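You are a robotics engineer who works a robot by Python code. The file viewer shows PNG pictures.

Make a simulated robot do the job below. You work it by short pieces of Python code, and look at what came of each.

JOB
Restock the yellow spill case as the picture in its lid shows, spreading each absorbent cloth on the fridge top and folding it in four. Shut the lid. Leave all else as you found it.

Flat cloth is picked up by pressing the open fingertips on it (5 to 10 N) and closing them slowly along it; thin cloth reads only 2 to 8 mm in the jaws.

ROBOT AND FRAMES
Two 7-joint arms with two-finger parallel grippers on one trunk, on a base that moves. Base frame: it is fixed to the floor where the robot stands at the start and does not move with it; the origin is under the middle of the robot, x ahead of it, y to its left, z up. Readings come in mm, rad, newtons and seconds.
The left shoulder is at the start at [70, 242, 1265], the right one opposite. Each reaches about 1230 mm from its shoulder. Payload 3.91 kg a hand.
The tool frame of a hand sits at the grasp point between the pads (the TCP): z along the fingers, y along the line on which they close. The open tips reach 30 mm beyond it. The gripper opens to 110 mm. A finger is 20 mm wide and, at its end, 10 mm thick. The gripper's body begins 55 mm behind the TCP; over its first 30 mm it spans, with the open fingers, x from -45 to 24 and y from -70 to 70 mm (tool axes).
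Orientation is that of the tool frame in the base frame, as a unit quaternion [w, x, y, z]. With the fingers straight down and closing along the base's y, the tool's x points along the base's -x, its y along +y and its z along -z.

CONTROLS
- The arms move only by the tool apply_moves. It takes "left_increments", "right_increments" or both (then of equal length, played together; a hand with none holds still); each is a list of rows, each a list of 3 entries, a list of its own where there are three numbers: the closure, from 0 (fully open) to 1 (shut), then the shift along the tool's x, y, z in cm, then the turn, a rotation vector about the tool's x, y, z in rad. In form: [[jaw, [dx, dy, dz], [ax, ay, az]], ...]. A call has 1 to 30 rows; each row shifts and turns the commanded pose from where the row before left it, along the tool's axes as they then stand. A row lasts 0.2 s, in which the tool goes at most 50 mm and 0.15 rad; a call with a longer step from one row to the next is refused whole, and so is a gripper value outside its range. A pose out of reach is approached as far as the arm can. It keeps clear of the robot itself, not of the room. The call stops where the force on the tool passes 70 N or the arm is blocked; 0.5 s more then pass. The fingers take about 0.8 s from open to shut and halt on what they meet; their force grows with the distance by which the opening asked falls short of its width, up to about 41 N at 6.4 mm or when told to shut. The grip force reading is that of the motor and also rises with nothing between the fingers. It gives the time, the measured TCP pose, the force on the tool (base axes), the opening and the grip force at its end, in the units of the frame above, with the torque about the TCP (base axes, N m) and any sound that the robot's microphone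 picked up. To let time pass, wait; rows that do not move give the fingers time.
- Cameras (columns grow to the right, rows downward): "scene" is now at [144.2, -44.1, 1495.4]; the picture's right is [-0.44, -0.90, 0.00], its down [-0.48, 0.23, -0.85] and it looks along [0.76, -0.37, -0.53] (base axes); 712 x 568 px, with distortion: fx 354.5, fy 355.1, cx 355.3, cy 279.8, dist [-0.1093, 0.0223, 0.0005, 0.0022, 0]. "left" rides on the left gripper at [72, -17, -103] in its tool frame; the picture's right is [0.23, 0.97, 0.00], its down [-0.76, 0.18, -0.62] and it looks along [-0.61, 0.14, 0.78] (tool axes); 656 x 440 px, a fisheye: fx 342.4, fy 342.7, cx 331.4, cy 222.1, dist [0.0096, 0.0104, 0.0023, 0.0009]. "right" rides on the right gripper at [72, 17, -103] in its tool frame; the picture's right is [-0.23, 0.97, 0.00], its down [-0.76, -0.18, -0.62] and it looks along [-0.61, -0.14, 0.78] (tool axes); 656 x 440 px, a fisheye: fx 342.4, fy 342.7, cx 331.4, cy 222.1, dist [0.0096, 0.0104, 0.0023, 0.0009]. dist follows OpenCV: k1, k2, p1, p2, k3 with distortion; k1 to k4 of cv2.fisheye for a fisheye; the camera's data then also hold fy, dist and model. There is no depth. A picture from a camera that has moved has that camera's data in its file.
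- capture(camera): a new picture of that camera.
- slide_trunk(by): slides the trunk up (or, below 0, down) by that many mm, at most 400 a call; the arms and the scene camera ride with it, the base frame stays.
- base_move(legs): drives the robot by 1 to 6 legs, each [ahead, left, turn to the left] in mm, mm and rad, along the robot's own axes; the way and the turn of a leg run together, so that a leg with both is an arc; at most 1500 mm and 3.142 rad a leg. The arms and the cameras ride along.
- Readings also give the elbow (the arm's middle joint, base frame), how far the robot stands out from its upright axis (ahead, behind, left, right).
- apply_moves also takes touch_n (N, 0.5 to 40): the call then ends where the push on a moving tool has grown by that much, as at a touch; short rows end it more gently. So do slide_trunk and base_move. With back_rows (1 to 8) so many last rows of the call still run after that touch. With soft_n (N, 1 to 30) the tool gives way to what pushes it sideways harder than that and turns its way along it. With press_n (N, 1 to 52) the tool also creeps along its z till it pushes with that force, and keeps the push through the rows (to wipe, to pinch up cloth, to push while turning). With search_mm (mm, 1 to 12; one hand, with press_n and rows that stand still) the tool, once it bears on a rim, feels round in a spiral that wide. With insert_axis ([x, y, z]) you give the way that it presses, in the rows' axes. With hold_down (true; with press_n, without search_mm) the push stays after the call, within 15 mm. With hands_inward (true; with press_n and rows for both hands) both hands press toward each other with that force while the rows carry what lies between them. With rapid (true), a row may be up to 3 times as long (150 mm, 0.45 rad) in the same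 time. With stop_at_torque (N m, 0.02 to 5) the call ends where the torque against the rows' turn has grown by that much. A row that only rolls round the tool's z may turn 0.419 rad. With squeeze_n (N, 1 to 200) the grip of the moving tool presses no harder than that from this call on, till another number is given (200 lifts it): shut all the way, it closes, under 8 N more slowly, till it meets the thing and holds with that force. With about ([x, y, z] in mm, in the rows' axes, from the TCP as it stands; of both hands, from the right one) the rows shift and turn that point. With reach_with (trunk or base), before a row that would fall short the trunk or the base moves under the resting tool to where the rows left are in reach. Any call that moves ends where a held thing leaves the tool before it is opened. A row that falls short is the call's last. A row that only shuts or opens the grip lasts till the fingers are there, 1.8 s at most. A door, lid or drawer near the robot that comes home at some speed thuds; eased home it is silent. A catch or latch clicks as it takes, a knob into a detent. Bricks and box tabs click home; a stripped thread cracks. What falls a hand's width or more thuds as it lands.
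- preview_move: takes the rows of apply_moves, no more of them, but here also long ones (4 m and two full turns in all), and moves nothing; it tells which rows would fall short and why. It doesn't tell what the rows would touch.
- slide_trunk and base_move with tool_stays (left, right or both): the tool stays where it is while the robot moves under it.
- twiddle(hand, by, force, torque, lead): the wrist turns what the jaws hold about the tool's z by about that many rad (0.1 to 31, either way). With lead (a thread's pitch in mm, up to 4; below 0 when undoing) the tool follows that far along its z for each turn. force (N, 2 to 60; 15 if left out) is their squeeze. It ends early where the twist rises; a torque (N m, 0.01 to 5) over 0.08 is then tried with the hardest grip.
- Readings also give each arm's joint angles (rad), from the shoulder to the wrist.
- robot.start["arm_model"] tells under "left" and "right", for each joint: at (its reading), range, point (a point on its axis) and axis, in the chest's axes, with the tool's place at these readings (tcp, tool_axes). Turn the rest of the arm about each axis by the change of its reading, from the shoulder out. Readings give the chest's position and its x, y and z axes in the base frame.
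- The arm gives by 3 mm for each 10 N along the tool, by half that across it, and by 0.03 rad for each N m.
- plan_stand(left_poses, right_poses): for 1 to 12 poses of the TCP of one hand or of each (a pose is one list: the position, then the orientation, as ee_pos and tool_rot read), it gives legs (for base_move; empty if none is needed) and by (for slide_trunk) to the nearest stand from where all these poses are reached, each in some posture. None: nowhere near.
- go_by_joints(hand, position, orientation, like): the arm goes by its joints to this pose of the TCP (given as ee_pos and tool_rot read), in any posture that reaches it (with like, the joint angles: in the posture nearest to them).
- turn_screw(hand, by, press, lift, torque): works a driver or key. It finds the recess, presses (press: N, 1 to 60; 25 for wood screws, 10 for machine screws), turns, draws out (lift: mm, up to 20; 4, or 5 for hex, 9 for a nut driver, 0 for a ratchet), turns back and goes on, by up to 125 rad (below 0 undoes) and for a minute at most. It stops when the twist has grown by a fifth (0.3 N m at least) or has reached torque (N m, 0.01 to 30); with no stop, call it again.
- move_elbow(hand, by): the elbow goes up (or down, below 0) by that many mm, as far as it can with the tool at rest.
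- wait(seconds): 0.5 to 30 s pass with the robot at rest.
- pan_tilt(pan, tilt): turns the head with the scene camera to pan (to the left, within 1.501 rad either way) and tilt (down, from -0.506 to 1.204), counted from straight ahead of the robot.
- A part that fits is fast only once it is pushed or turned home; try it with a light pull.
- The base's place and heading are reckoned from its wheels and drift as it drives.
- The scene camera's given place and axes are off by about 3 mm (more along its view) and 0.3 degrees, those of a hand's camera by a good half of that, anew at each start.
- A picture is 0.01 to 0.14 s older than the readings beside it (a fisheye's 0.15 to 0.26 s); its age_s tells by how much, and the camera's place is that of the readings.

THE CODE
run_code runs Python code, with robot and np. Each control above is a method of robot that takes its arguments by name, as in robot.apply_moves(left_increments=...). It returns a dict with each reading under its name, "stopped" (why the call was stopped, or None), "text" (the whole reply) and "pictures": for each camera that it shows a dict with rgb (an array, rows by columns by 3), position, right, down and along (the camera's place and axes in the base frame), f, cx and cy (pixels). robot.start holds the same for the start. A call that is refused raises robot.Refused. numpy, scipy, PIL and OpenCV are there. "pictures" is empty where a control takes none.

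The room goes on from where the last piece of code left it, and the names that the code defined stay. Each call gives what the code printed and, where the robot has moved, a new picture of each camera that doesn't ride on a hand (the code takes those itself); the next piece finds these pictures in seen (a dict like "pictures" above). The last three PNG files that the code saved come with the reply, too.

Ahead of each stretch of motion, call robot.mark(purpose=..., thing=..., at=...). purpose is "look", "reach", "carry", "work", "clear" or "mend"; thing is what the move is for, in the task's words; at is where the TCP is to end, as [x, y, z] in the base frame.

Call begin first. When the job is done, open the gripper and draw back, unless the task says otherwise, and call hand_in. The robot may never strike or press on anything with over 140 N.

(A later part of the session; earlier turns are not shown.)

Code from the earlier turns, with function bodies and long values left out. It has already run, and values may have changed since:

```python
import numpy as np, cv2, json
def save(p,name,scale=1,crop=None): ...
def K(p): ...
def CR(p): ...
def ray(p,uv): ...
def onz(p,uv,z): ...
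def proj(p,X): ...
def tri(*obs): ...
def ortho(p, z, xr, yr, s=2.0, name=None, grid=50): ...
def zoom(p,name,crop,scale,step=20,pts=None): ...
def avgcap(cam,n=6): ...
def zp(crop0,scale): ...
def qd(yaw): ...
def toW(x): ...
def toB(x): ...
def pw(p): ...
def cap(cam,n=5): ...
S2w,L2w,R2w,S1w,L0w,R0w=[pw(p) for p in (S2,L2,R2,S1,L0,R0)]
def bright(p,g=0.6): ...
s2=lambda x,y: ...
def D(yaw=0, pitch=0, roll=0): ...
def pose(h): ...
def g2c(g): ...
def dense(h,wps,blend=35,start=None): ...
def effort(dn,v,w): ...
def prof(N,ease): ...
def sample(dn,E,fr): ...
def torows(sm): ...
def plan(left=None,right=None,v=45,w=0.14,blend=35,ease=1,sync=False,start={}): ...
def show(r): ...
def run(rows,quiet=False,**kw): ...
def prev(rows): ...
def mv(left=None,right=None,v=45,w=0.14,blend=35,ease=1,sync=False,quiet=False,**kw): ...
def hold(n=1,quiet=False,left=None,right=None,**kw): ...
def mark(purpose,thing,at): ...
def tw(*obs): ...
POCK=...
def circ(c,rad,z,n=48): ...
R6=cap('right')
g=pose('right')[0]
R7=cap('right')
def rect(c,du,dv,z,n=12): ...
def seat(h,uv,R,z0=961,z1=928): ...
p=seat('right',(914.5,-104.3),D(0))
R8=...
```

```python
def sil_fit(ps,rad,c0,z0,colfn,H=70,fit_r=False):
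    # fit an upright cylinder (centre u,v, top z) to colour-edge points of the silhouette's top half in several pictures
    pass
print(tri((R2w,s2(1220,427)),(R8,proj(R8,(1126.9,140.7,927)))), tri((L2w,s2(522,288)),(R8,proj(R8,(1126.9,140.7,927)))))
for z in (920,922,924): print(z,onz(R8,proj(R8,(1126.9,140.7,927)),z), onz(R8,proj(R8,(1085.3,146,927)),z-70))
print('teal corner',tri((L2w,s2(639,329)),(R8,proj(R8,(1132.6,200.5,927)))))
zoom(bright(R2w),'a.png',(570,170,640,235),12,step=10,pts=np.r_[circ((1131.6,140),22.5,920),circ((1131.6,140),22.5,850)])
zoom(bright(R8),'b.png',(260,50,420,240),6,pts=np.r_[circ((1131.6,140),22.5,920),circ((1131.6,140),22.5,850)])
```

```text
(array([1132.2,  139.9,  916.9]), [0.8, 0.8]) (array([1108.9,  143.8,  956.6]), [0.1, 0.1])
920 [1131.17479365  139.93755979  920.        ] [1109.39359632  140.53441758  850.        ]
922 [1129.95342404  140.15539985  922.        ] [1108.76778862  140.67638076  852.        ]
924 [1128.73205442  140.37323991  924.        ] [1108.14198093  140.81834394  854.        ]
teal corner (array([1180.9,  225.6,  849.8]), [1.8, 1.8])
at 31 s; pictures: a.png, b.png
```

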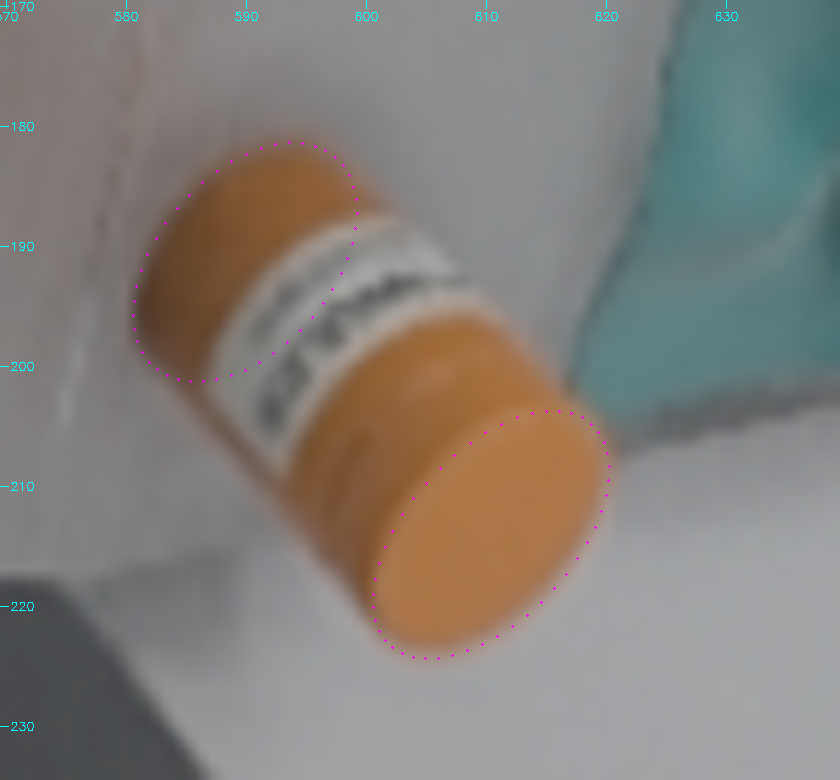

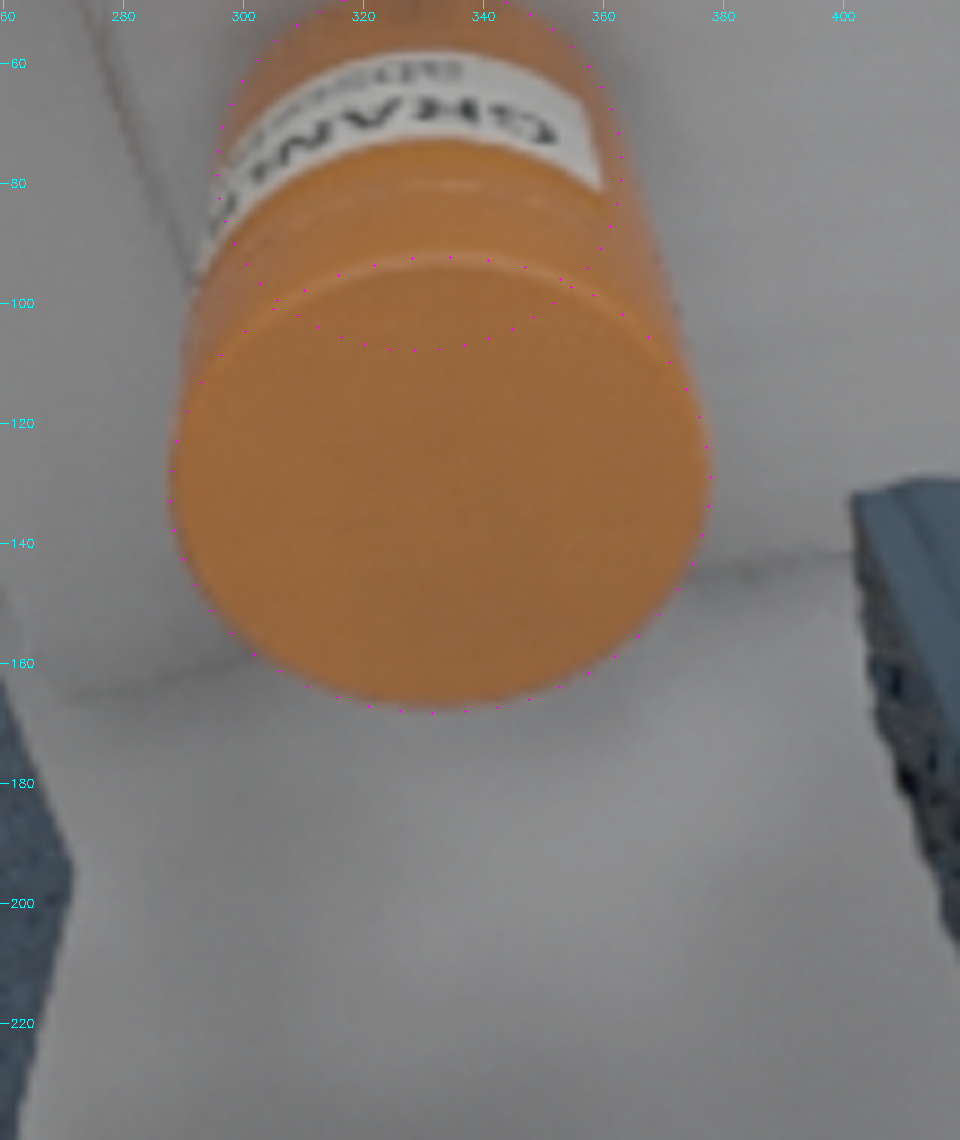

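```python
def fetch(h,name,c,dia,R,pk,via=[],sq=12,du=0,dv=-0.6,zg=929):
    mark('reach',name,(c[0]+du,c[1]+dv,zg))
    mv(**{h:[((c[0]+du,c[1]+dv,zg),R,dia+12)]},v=25,quiet=True)
    r=hold(1,squeeze_n=sq,quiet=True,**{h:0})
    g=pose(h)[0]; print('grip',g.round(1),r[h+'_finger_gap'],r[h+'_finger_force'])
    if abs(r[h+'_finger_gap']-dia)>4: print('unexpected gap'); return None
    t=(pk[0]+g[0]-c[0],pk[1]+dv)
    mark('carry',name,(t[0],t[1],934))
    mv(**{h:[((g[0],g[1],1022),R)]+via+[((t[0],t[1],1022),R),((t[0],t[1],968),)]},v=42,blend=30)
    return np.array([c[0]-g[0],-dv]),g[2]
off,zg=fetch('right','granules jar',(1131.3,140),45,D(0,0.15),POCK['orange'],via=[((970,20,1025),)],du=-3)
R9=cap('right'); p=pose('right')[0]
zoom(bright(R9),'a.png',(250,30,420,230),6,pts=np.r_[circ(POCK['orange'],24.5,881.7),circ(p[:2]+off,22.5,p[2]-zg+850),circ(p[:2]+off,22.5,p[2]-zg+920)])
```

```text
grip [1128.   139.1  929. ] 45.1 10.8
t 36.5 stopped: None
  left [925.1 587.5 981.9] rot [0.002 0.004 1.476] F [0.1 0.  0.5] gap 69.0 grip 0.1 q [ 1.76  1.08 -1.99  1.89 -1.57  1.3  -0.88] elb [ 548.  902. 1309.]
  right [ 980.6 -104.5  968.5] rot [-0.002 -0.15  -0.001] F [ 0.7 -0.4 -0.6] gap 45.1 grip 10.4 q [ 1.55  0.96 -1.75  1.86 -1.77  1.29 -2.21] elb [ 608. -467. 1257.]
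  > right joints allow a turn about the tool's z of: [5.236, -0.698]
at 36 s; pictures: scene, a.png
```

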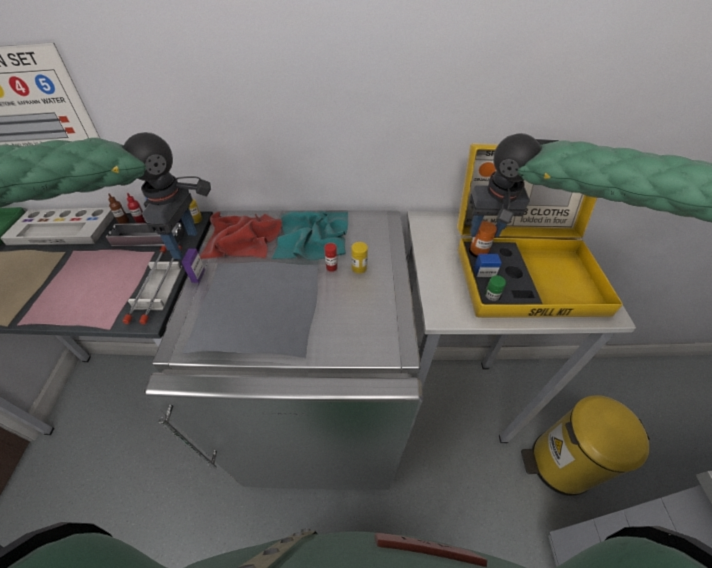

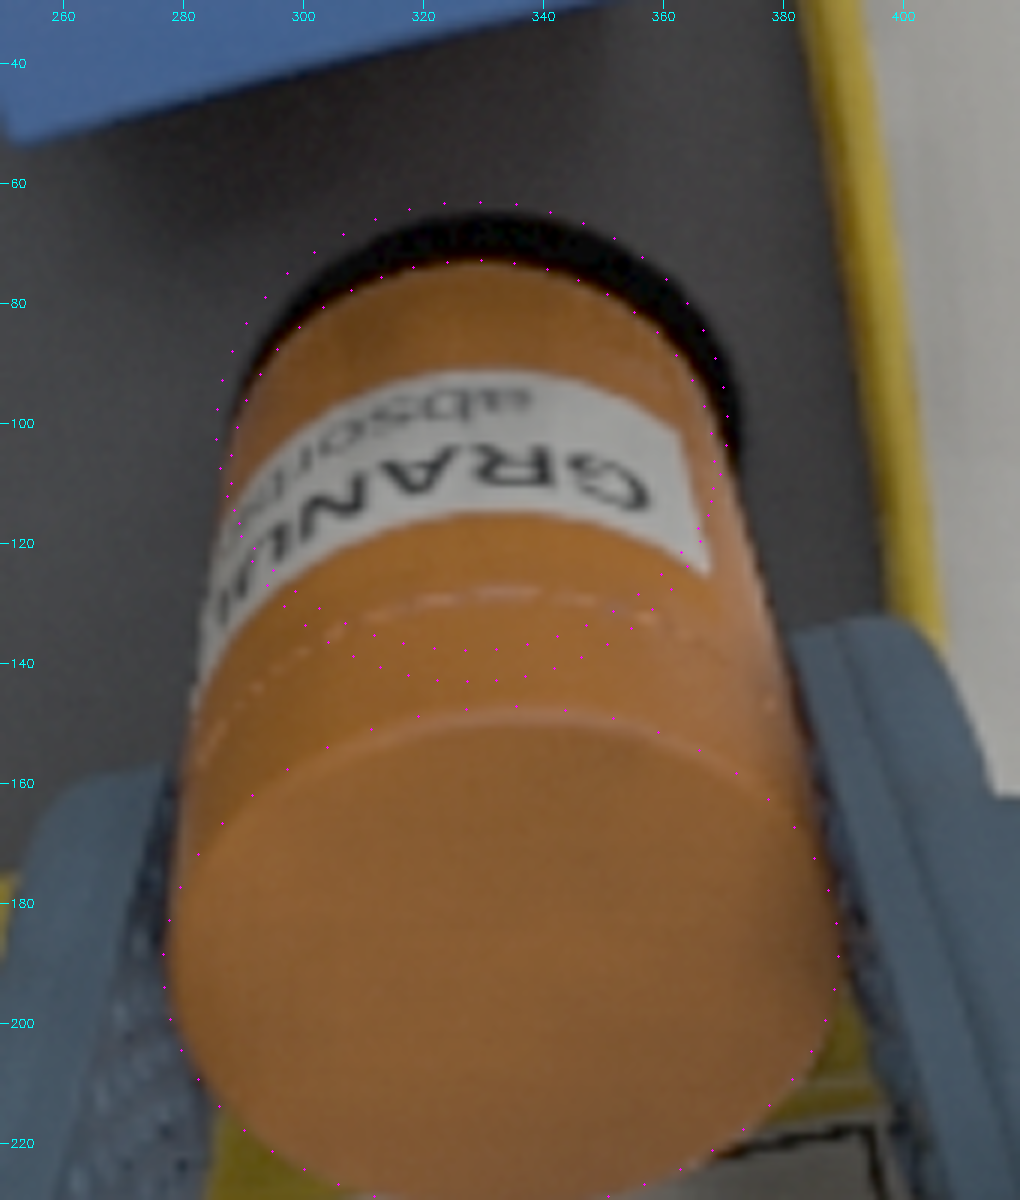

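```python
p=seat('right',(980.8,-103.6),D(0,0.15))
cr=onz(L2w,s2(785,63),920); cy=onz(L2w,s2(667,31),920); print(cr,cy)
if p[2]<937:
    mark('clear','granules jar',(p[0],p[1],990))
    hold(2,right=53,quiet=True)
    mark('reach','tablets tube',(cr[0]-3,cr[1],975))
    r=mv(right=[((p[0]-3,p[1],1000),D(0,0.15),53),((cr[0]-5,cr[1]-10,1010),D(0,0.15),44),((cr[0]-3,cr[1],975),)],v=45,blend=35)
    R10=cap('right')
    ortho(bright(R10),920,(890,1010),(150,310),6,'a.png',grid=10)
```

```text
t 38.8 stopped: stopped in row 9 (right hand): the force on the tool changed by as much as was asked; the commanded pose now lies on the row's line, as far along as the tool got
  left [925.  587.6 981. ] rot [0.002 0.004 1.478] F [ 0.2 -0.1 -0.1] gap 69.0 grip 0.1 q [ 1.76  1.08 -1.99  1.89 -1.57  1.3  -0.88] elb [ 548.  902. 1309.]
  right [ 980.3 -102.8  934.8] rot [-0.002 -0.15  -0.001] F [ 0.3 -0.1 -0.5] gap 45.1 grip 10.3 q [ 1.51  0.95 -1.76  1.84 -1.8   1.26 -2.2 ] elb [ 612. -463. 1242.]
  > right joints allow a turn about the tool's z of: [5.236, -0.698]
  > stopped in row 9 (right hand): the force on the tool changed by as much as was asked; the commanded pose now lies on the row's line, as far along as the tool got
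[952.61980768 260.96798755 920.        ] [951.94826688 193.29183672 920.        ]
t 42.3 stopped: None
  left [924.7 587.2 981.7] rot [0.002 0.004 1.476] F [ 0.  -0.1  0.4] gap 69.0 grip 0.1 q [ 1.76  1.08 -1.98  1.9  -1.57  1.31 -0.87] elb [ 548.  902. 1308.]
  right [949.5 261.3 975.6] rot [-0.001 -0.148 -0.003] F [ 0.2 -0.2 -0.2] gap 44.1 grip 0.1 q [ 1.54  0.4  -1.72  1.77 -1.79  1.4  -1.73] elb [ 781. -219. 1247.]
  > right joints allow a turn about the tool's z of: [5.061, -1.222]
at 42 s; pictures: scene, a.png
```

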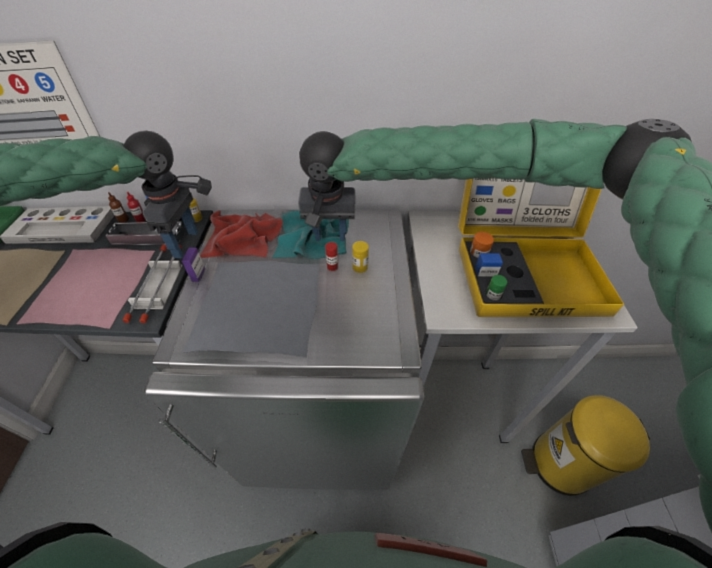

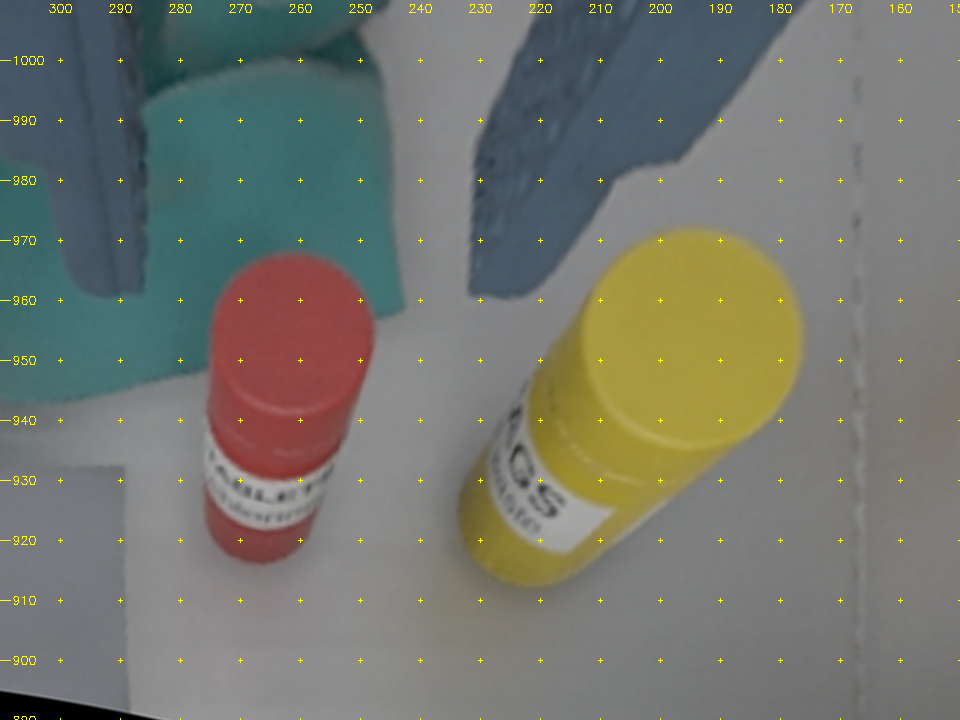

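```python
off,zg=fetch('right','tablets tube',(954.4,261.2),27,D(0,0.15),(983.5,-173.2),du=-3)
R11=cap('right'); p=pose('right')[0]
zoom(bright(R11),'a.png',(260,40,410,220),6,pts=np.r_[circ(POCK['red'],15.5,881.7),circ(p[:2]+off,13.5,p[2]-zg+850),circ(p[:2]+off,13.5,p[2]-zg+920)])
```

```text
grip [951.3 260.4 929.5] 26.9 10.5
t 49.4 stopped: None
  left [924.6 587.2 981.5] rot [0.002 0.004 1.478] F [0.2 0.1 0.3] gap 69.0 grip 0.0 q [ 1.76  1.08 -1.99  1.89 -1.57  1.3  -0.88] elb [ 548.  902. 1308.]
  right [ 979.5 -173.4  968.8] rot [-0.004 -0.153 -0.001] F [ 0.1 -0.2 -0.3] gap 26.9 grip 10.1 q [ 1.55  1.05 -1.74  1.84 -1.76  1.28 -2.32] elb [ 569. -496. 1255.]
  > right joints allow a turn about the tool's z of: [5.411, -0.698]
at 49 s; pictures: scene, a.png
```

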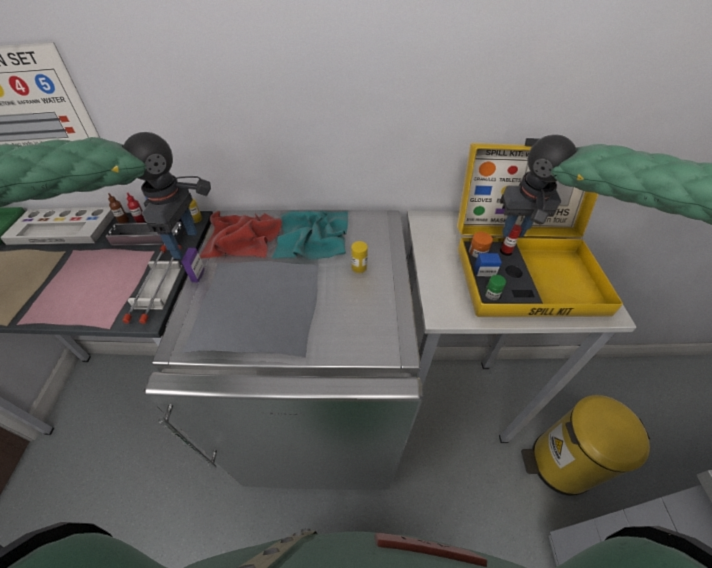

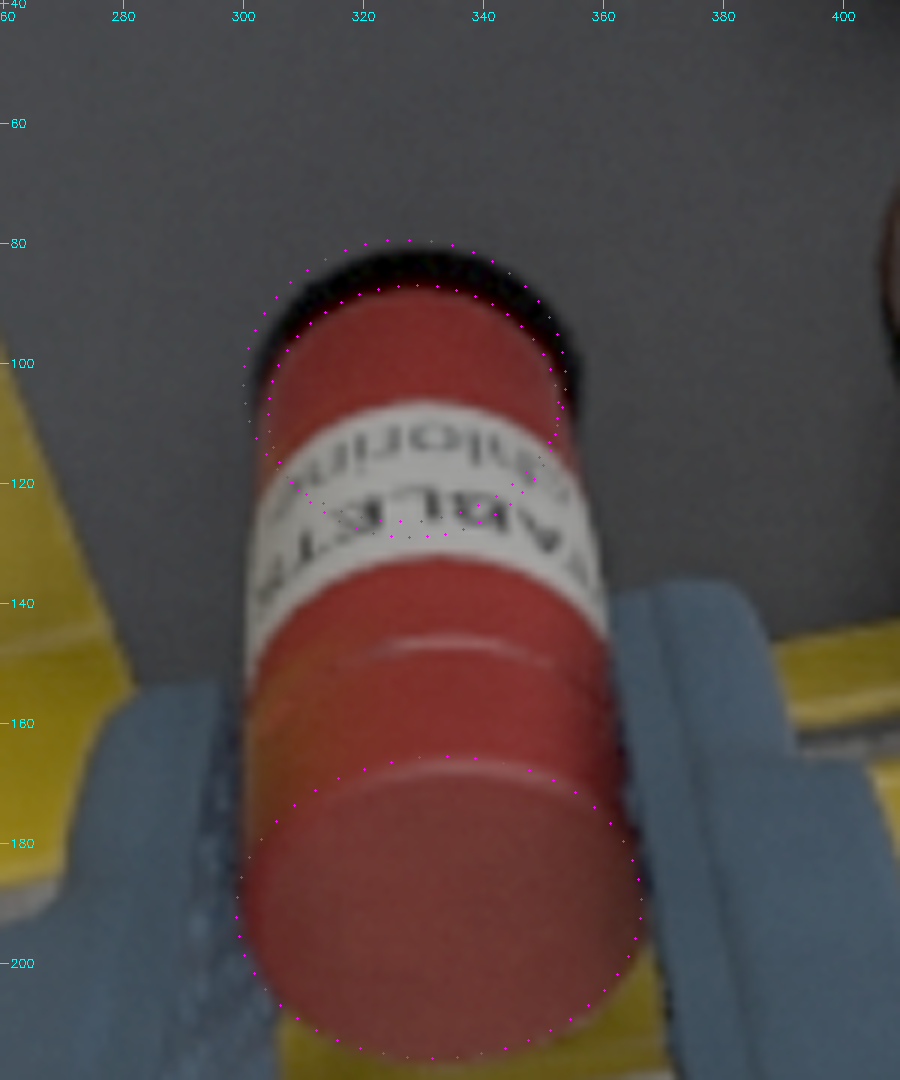

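```python
p=seat('right',(980.5,-172.9),D(0,0.15))
if p[2]<937:
    mark('clear','tablets tube',(p[0],p[1],990))
    hold(2,right=36,quiet=True)
    mark('reach','bags jar',(953.6,193.8,929))
    r=mv(right=[((p[0]-3,p[1],1005),D(0,0.15),36),((953.6,190,1010),D(0),54),((953.6,193.8,965),),((953.6,193.8,929),)],v=45,blend=35,ease=2)
    r=hold(1,squeeze_n=12,right=0)
    g=pose('right')[0]; R12=cap('right')
    zoom(bright(R12),'a.png',(250,40,420,240),5,pts=np.r_[circ((953.6,194.4),18.3,850),circ((953.6,194.4),18.3,920)])
```

```text
t 51.8 stopped: stopped in row 9 (right hand): the force on the tool changed by as much as was asked; the commanded pose now lies on the row's line, as far along as the tool got
  left [924.8 587.1 981.4] rot [0.002 0.002 1.478] F [0.3 0.3 0.3] gap 69.0 grip 0.1 q [ 1.76  1.08 -1.99  1.89 -1.57  1.3  -0.88] elb [ 548.  902. 1308.]
  right [ 980.5 -172.5  935.3] rot [ 0.004 -0.152 -0.001] F [ 0.3 -0.6 -0.4] gap 26.9 grip 10.5 q [ 1.5   1.04 -1.74  1.82 -1.78  1.24 -2.32] elb [ 573. -493. 1241.]
  > right joints allow a turn about the tool's z of: [5.411, -0.698]
  > stopped in row 9 (right hand): the force on the tool changed by as much as was asked; the commanded pose now lies on the row's line, as far along as the tool got
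t 56.2 stopped: None
  left [924.6 588.2 981.3] rot [0.002 0.004 1.478] F [0.2 0.1 0.3] gap 69.0 grip 0.1 q [ 1.76  1.08 -1.98  1.89 -1.57  1.31 -0.87] elb [ 548.  903. 1308.]
  right [953.3 193.  928.2] rot [-0.006 -0.     0.001] F [ 0.1 -0.2  0.1] gap 53.9 grip 0.0 q [ 1.49  0.49 -1.73  1.74 -1.69  1.39 -1.87] elb [ 761. -266. 1221.]
  > right joints allow a turn about the tool's z of: [4.887, -1.047]
t 58.0 stopped: None
  left [924.4 588.2 981.4] rot [-0.     0.002  1.478] F [0.1 0.1 0.3] gap 69.0 grip 0.1 q [ 1.76  1.08 -1.98  1.89 -1.57  1.31 -0.87] elb [ 548.  902. 1308.]
  right [953.3 192.6 928.9] rot [-0.004  0.006  0.001] F [-0.3 -0.3  1.1] gap 36.8 grip 11.3 q [ 1.49  0.49 -1.73  1.74 -1.68  1.39 -1.88] elb [ 761. -266. 1221.]
  > right joints allow a turn about the tool's z of: [4.887, -1.047]
at 58 s; pictures: scene, a.png
```

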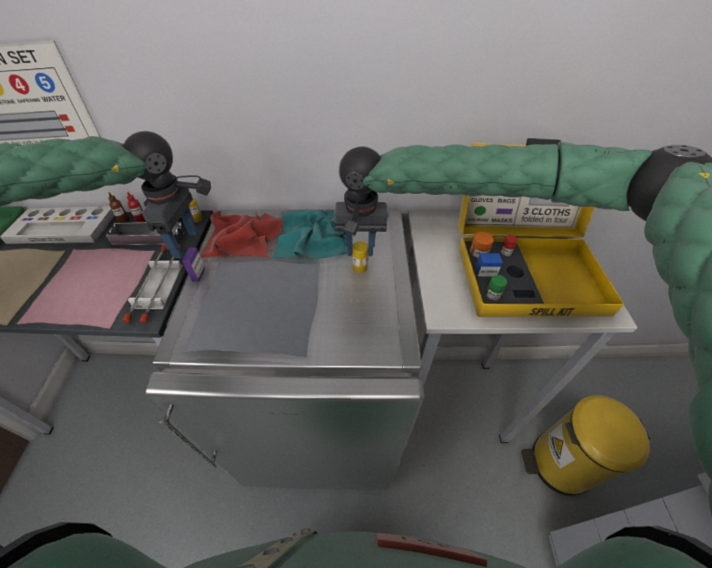

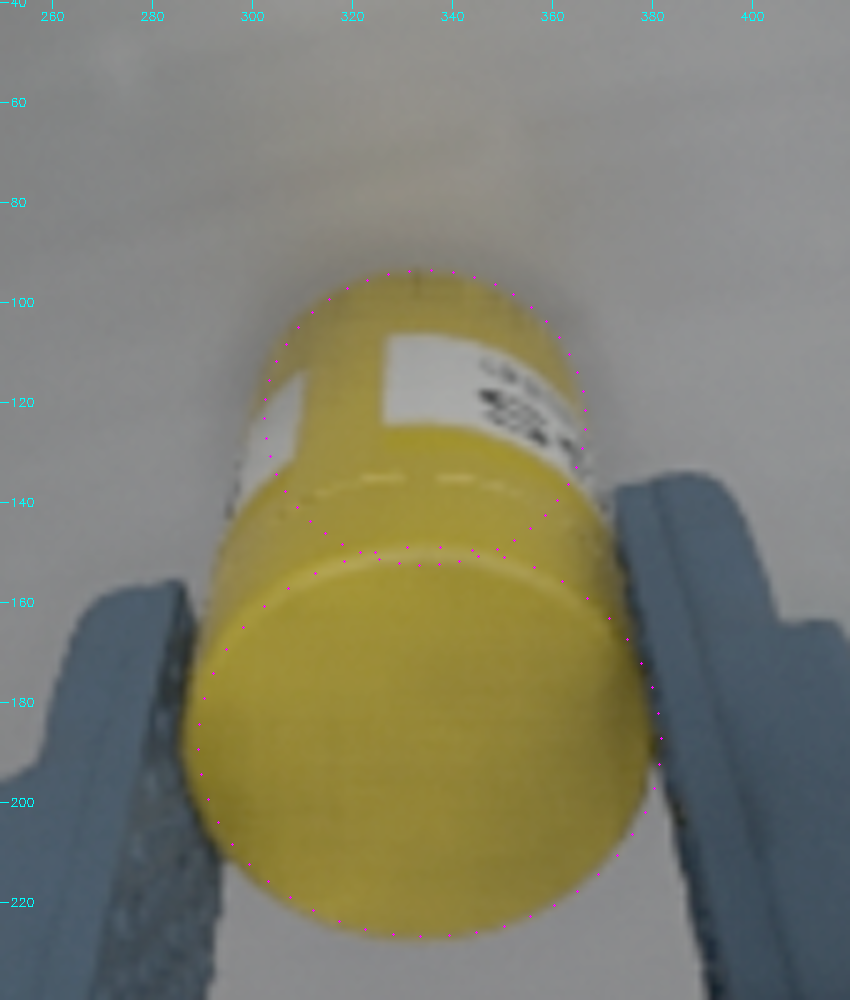

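```python
mark('carry','bags jar',(914.3,-173.3,934))
r=mv(right=[((g[0],g[1],1025),D(0)),((914.3,-173.3,1025),),((914.3,-173.3,968),)],v=42,blend=30)
R13=cap('right'); p=pose('right')[0]; off=np.array([.3,.6])
zoom(bright(R13),'a.png',(260,50,410,240),6,pts=np.r_[circ(POCK['yellow'],20.4,881.7),circ(p[:2]+off,18.4,p[2]-79),circ(p[:2]+off,18.4,p[2]-9)])
L3=cap('left')
ortho(bright(L3),920,(880,970),(540,630),9,'c.png',grid=10);
```

```text
t 61.7 stopped: None
  left [924.6 587.1 981.5] rot [0.002 0.002 1.478] F [-0.1  0.2  0.2] gap 69.0 grip 0.0 q [ 1.76  1.08 -1.99  1.89 -1.57  1.3  -0.88] elb [ 548.  902. 1308.]
  right [ 914.8 -172.5  966.6] rot [ 0.006 -0.002  0.001] F [ 0.2 -0.6 -0.6] gap 36.8 grip 11.2 q [ 1.52  1.11 -1.71  1.92 -1.66  1.39 -2.31] elb [ 544. -511. 1250.]
  > right joints allow a turn about the tool's z of: [5.236, -0.698]
at 62 s; pictures: scene, a.png, c.png
```

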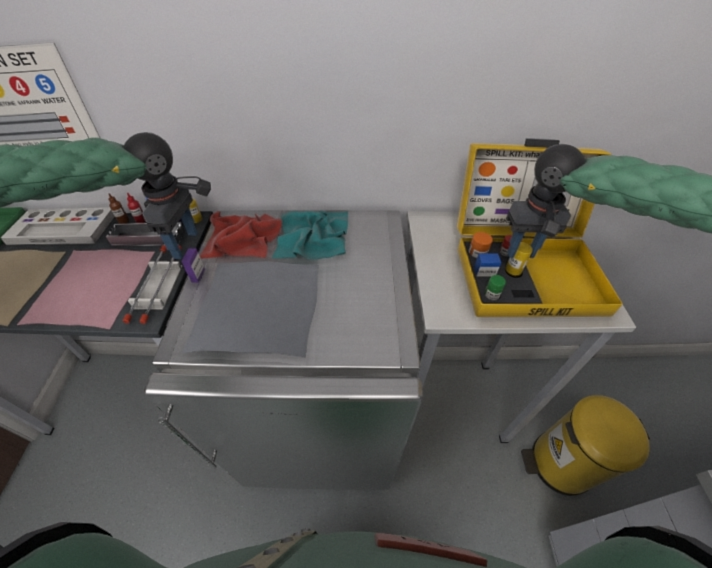

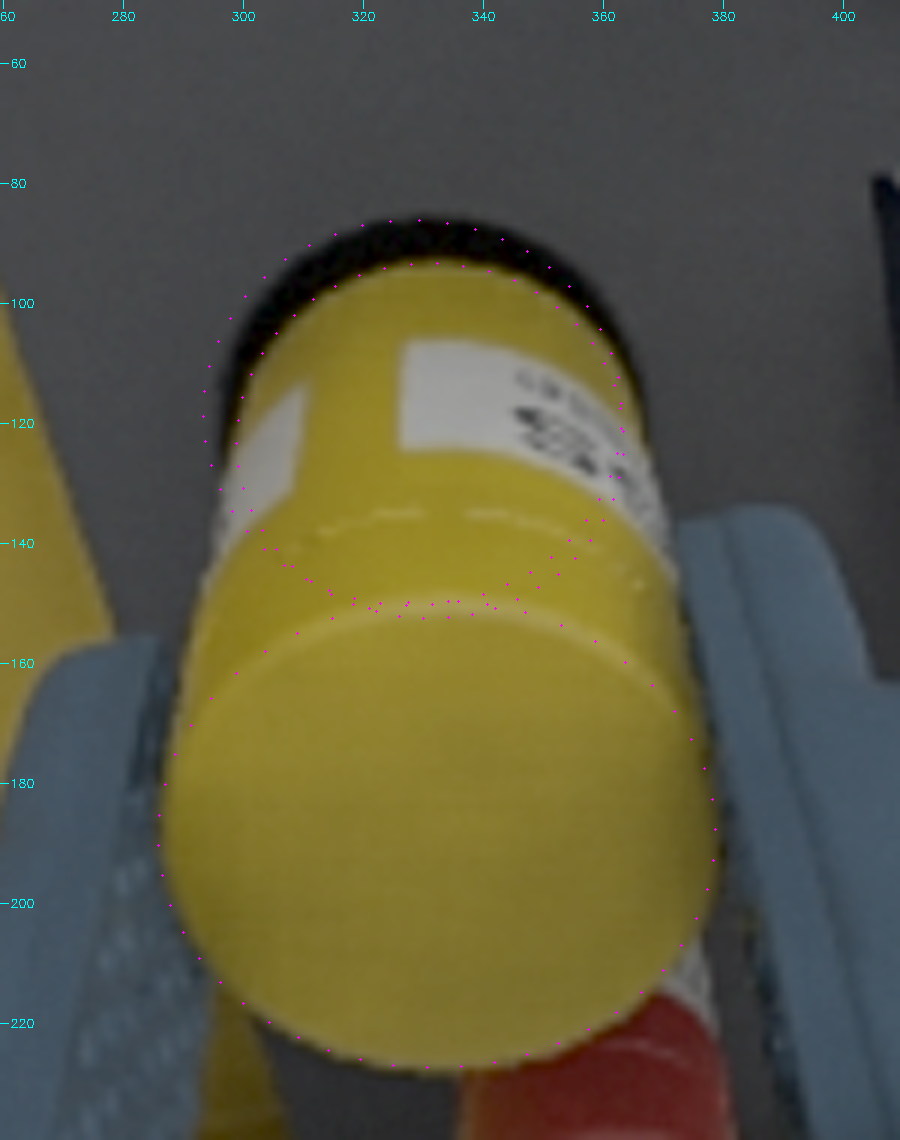

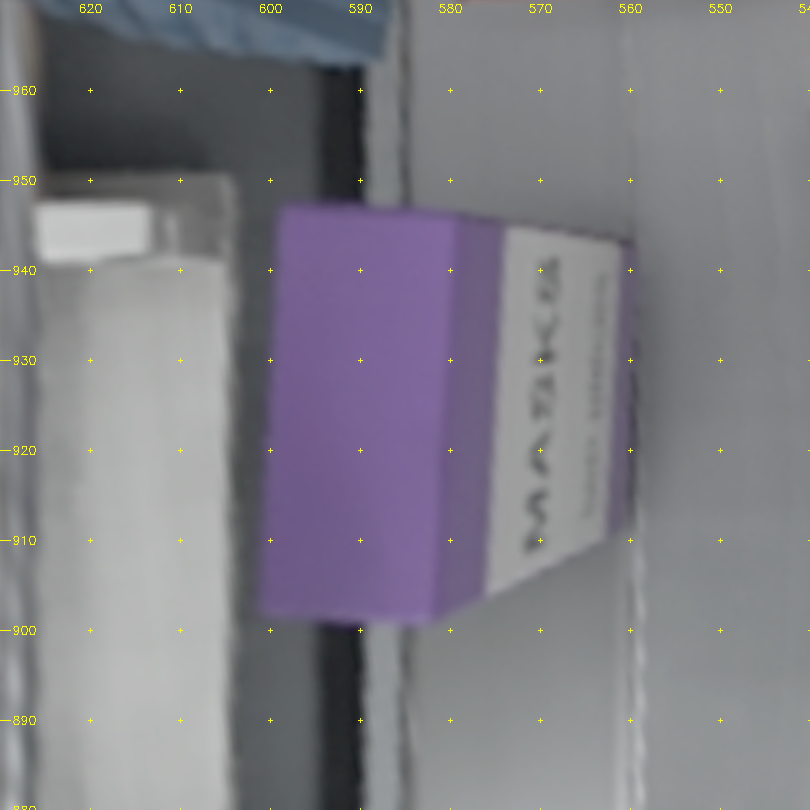

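```python
p=seat('right',(914.2,-172.8),D(0))
if p[2]<937:
    mark('clear','bags jar',(780,-370,1040))
    hold(2,right=45,quiet=True)
    r=mv(right=[((p[0],p[1],1000),D(0),45),((780,-370,1040),D(0),45)],v=45,blend=35,quiet=True)
    mark('reach','masks box',(924,589.8,929))
    r=mv(left=[((924,589.8,929),D(np.pi/2-0.045),58)],v=25,quiet=True)
    r=hold(1,squeeze_n=8,left=0)
    gL=pose('left'); L4=cap('left')
    ortho(bright(L4),921,(880,970),(540,630),9,'c.png',grid=10);
    R14=cap('right'); save(bright(R14),'a.png',2)
```

```text
t 62.8 stopped: stopped in row 3 (right hand): the force on the tool changed by as much as was asked; the commanded pose now lies on the row's line, as far along as the tool got
  left [924.4 587.2 981.7] rot [0.002 0.002 1.478] F [-0.   0.2  0.2] gap 69.0 grip 0.1 q [ 1.76  1.08 -1.99  1.89 -1.57  1.3  -0.88] elb [ 548.  902. 1308.]
  right [ 914.2 -172.5  960.9] rot [-0.004 -0.     0.001] F [ 0.2 -0.3 -0.5] gap 36.8 grip 11.2 q [ 1.51  1.1  -1.71  1.92 -1.67  1.39 -2.31] elb [ 546. -510. 1248.]
  > right joints allow a turn about the tool's z of: [5.236, -0.698]
  > stopped in row 3 (right hand): the force on the tool changed by as much as was asked; the commanded pose now lies on the row's line, as far along as the tool got
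at 63 s; pictures: scene
```

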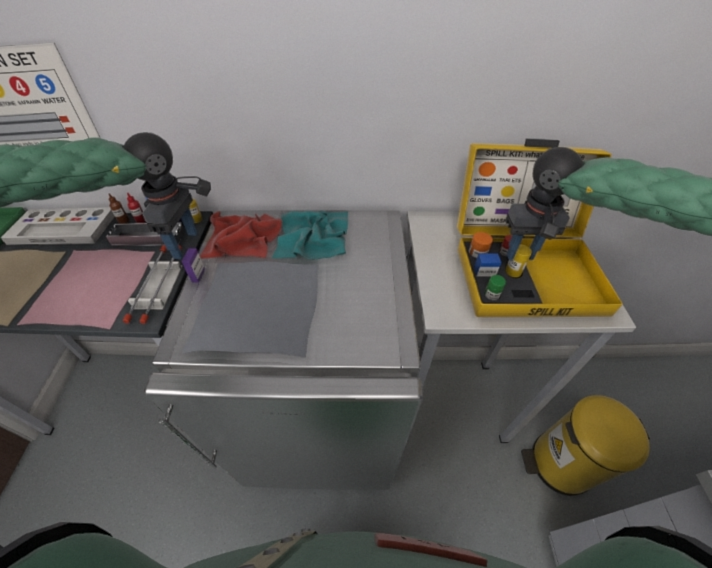

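```python
R13=cap('right'); p=pose('right')[0]; off=np.array([.3,.6])
zoom(bright(R13,.45),'a.png',(270,70,400,160),9,pts=np.r_[circ(POCK['yellow'],20.4,881.7),circ(p[:2]+off,18.4,p[2]-79)])
print(r['right_wrist_torque'])
```

```text
[0.1, 0.02, 0.02]
at 63 s; pictures: a.png
```

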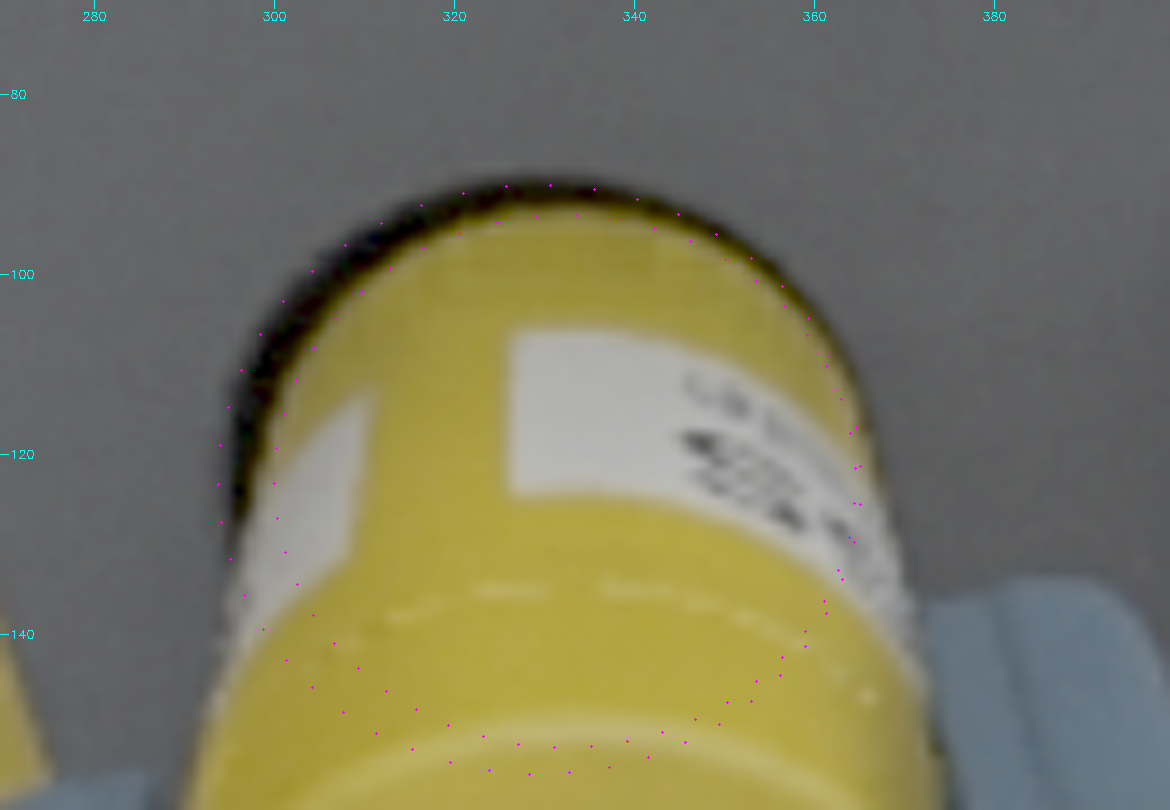

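```python
mark('carry','bags jar',(913.8,-173.9,934))
p=seat('right',(913.7,-174.0),D(0),z0=962)
if p[2]<937:
    mark('clear','bags jar',(780,-370,1040))
    hold(2,right=45,quiet=True)
    r=mv(right=[((p[0],p[1],1000),D(0),45),((780,-370,1040),D(0),45)],v=45,blend=35,quiet=True)
    mark('reach','masks box',(924,589.8,929))
    r=mv(left=[((924,589.8,929),D(np.pi/2-0.045),58)],v=25,quiet=True)
    r=hold(1,squeeze_n=8,left=0)
    gL=pose('left'); L4=cap('left')
    ortho(bright(L4),921,(880,970),(540,630),9,'c.png',grid=10);
    R14=cap('right'); save(bright(R14),'a.png',2)
```

```text
t 65.0 stopped: stopped in row 8 (right hand): the force on the tool changed by as much as was asked; the commanded pose now lies on the row's line, as far along as the tool got
  left [924.9 587.1 981.4] rot [0.002 0.002 1.478] F [-0.1 -0.   0.5] gap 69.0 grip 0.1 q [ 1.76  1.08 -1.99  1.89 -1.57  1.3  -0.88] elb [ 548.  902. 1308.]
  right [ 914.2 -173.7  934.7] rot [-0.004 -0.     0.001] F [ 0.4 -0.2  0.5] gap 36.8 grip 11.1 q [ 1.48  1.1  -1.72  1.91 -1.7   1.36 -2.31] elb [ 548. -508. 1238.]
  > right joints allow a turn about the tool's z of: [5.236, -0.698]
  > stopped in row 8 (right hand): the force on the tool changed by as much as was asked; the commanded pose now lies on the row's line, as far along as the tool got
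t 72.1 stopped: None
  left [924.1 591.7 928.6] rot [-0.     0.002  1.523] F [-0.4  0.1  0.3] gap 44.8 grip 8.3 q [ 1.68  1.07 -2.    1.86 -1.62  1.24 -0.84] elb [ 555.  899. 1287.]
  right [ 778.1 -369.3 1040.9] rot [-0.004 -0.006 -0.007] F [ 0.3 -0.3 -0.1] gap 44.8 grip 0.0 q [ 1.55  1.55 -1.62  2.07 -1.61  1.5  -2.61] elb [ 319. -585. 1267.]
  > left joints allow a turn about the tool's z of: [2.094, -3.84]
at 72 s; pictures: scene, c.png, a.png
```

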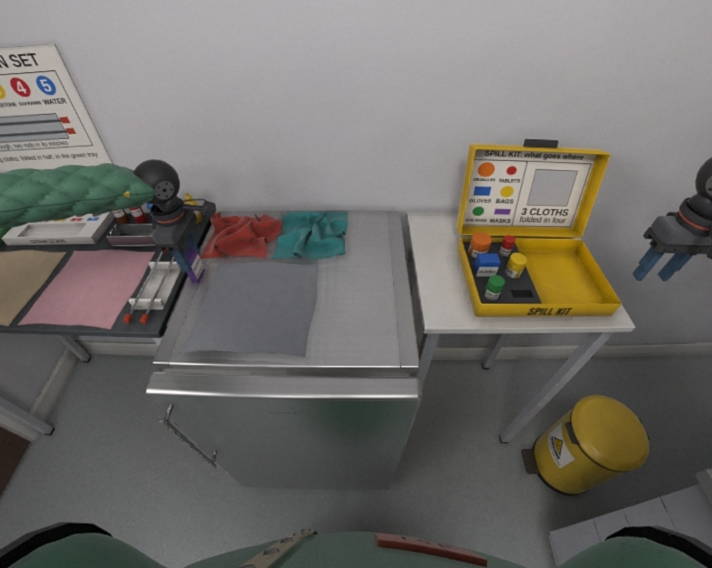

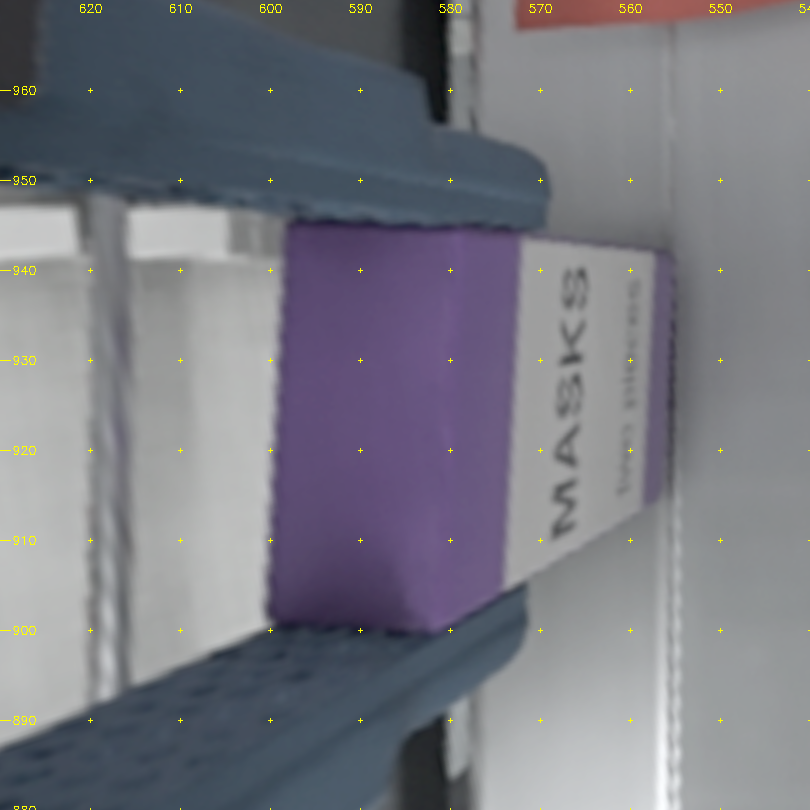

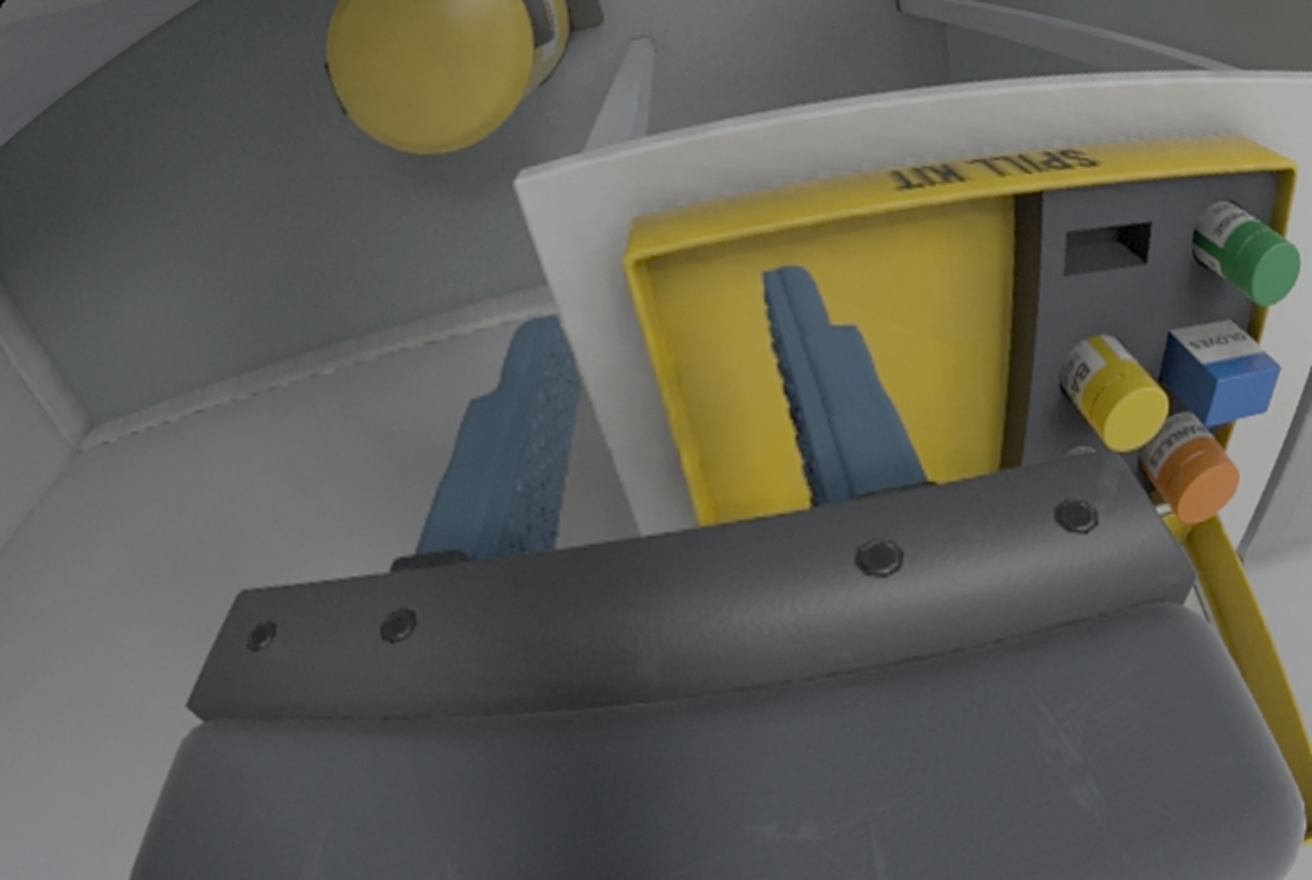

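```python
mark('carry','masks box',(847,-173.4,934))
g=gL[0]
rows=plan(left=[((g[0],g[1],1025),D(np.pi/2-0.045)),((847,-173.4,1030),D(0)),((847,-173.4,968),)],v=46,blend=30)
prev(rows); r=run(rows)
L5=cap('left'); p=pose('left')[0]; off=np.array([-1.7,1.5])
zoom(bright(L5),'a.png',(255,70,425,240),6,pts=np.r_[rect(POCK['purple'],22,49,881.7),rect(p[:2]+off,18,45,p[2]-78.6),rect(p[:2]+off,18,45,p[2]-8.6)])
ortho(bright(L5),881.7,(810,900),(-220,-80),7,'b.png',grid=10);
```

```text
21 rows: every row is in reach
t 76.8 stopped: None
  left [ 849.1 -173.3  966.4] rot [ 0.004 -0.004  0.001] F [0.3 0.3 0.2] gap 44.8 grip 8.3 q [ 1.61 -0.16 -1.81  1.41 -1.51  1.33 -1.58] elb [ 795.  319. 1279.]
  right [ 778.1 -369.2 1041.2] rot [-0.004 -0.006 -0.007] F [ 0.1 -0.2  0.1] gap 44.8 grip 0.0 q [ 1.56  1.55 -1.61  2.08 -1.62  1.51 -2.6 ] elb [ 320. -585. 1266.]
  > left joints allow a turn about the tool's z of: [1.396, -4.712]
at 77 s; pictures: scene, a.png, b.png
```

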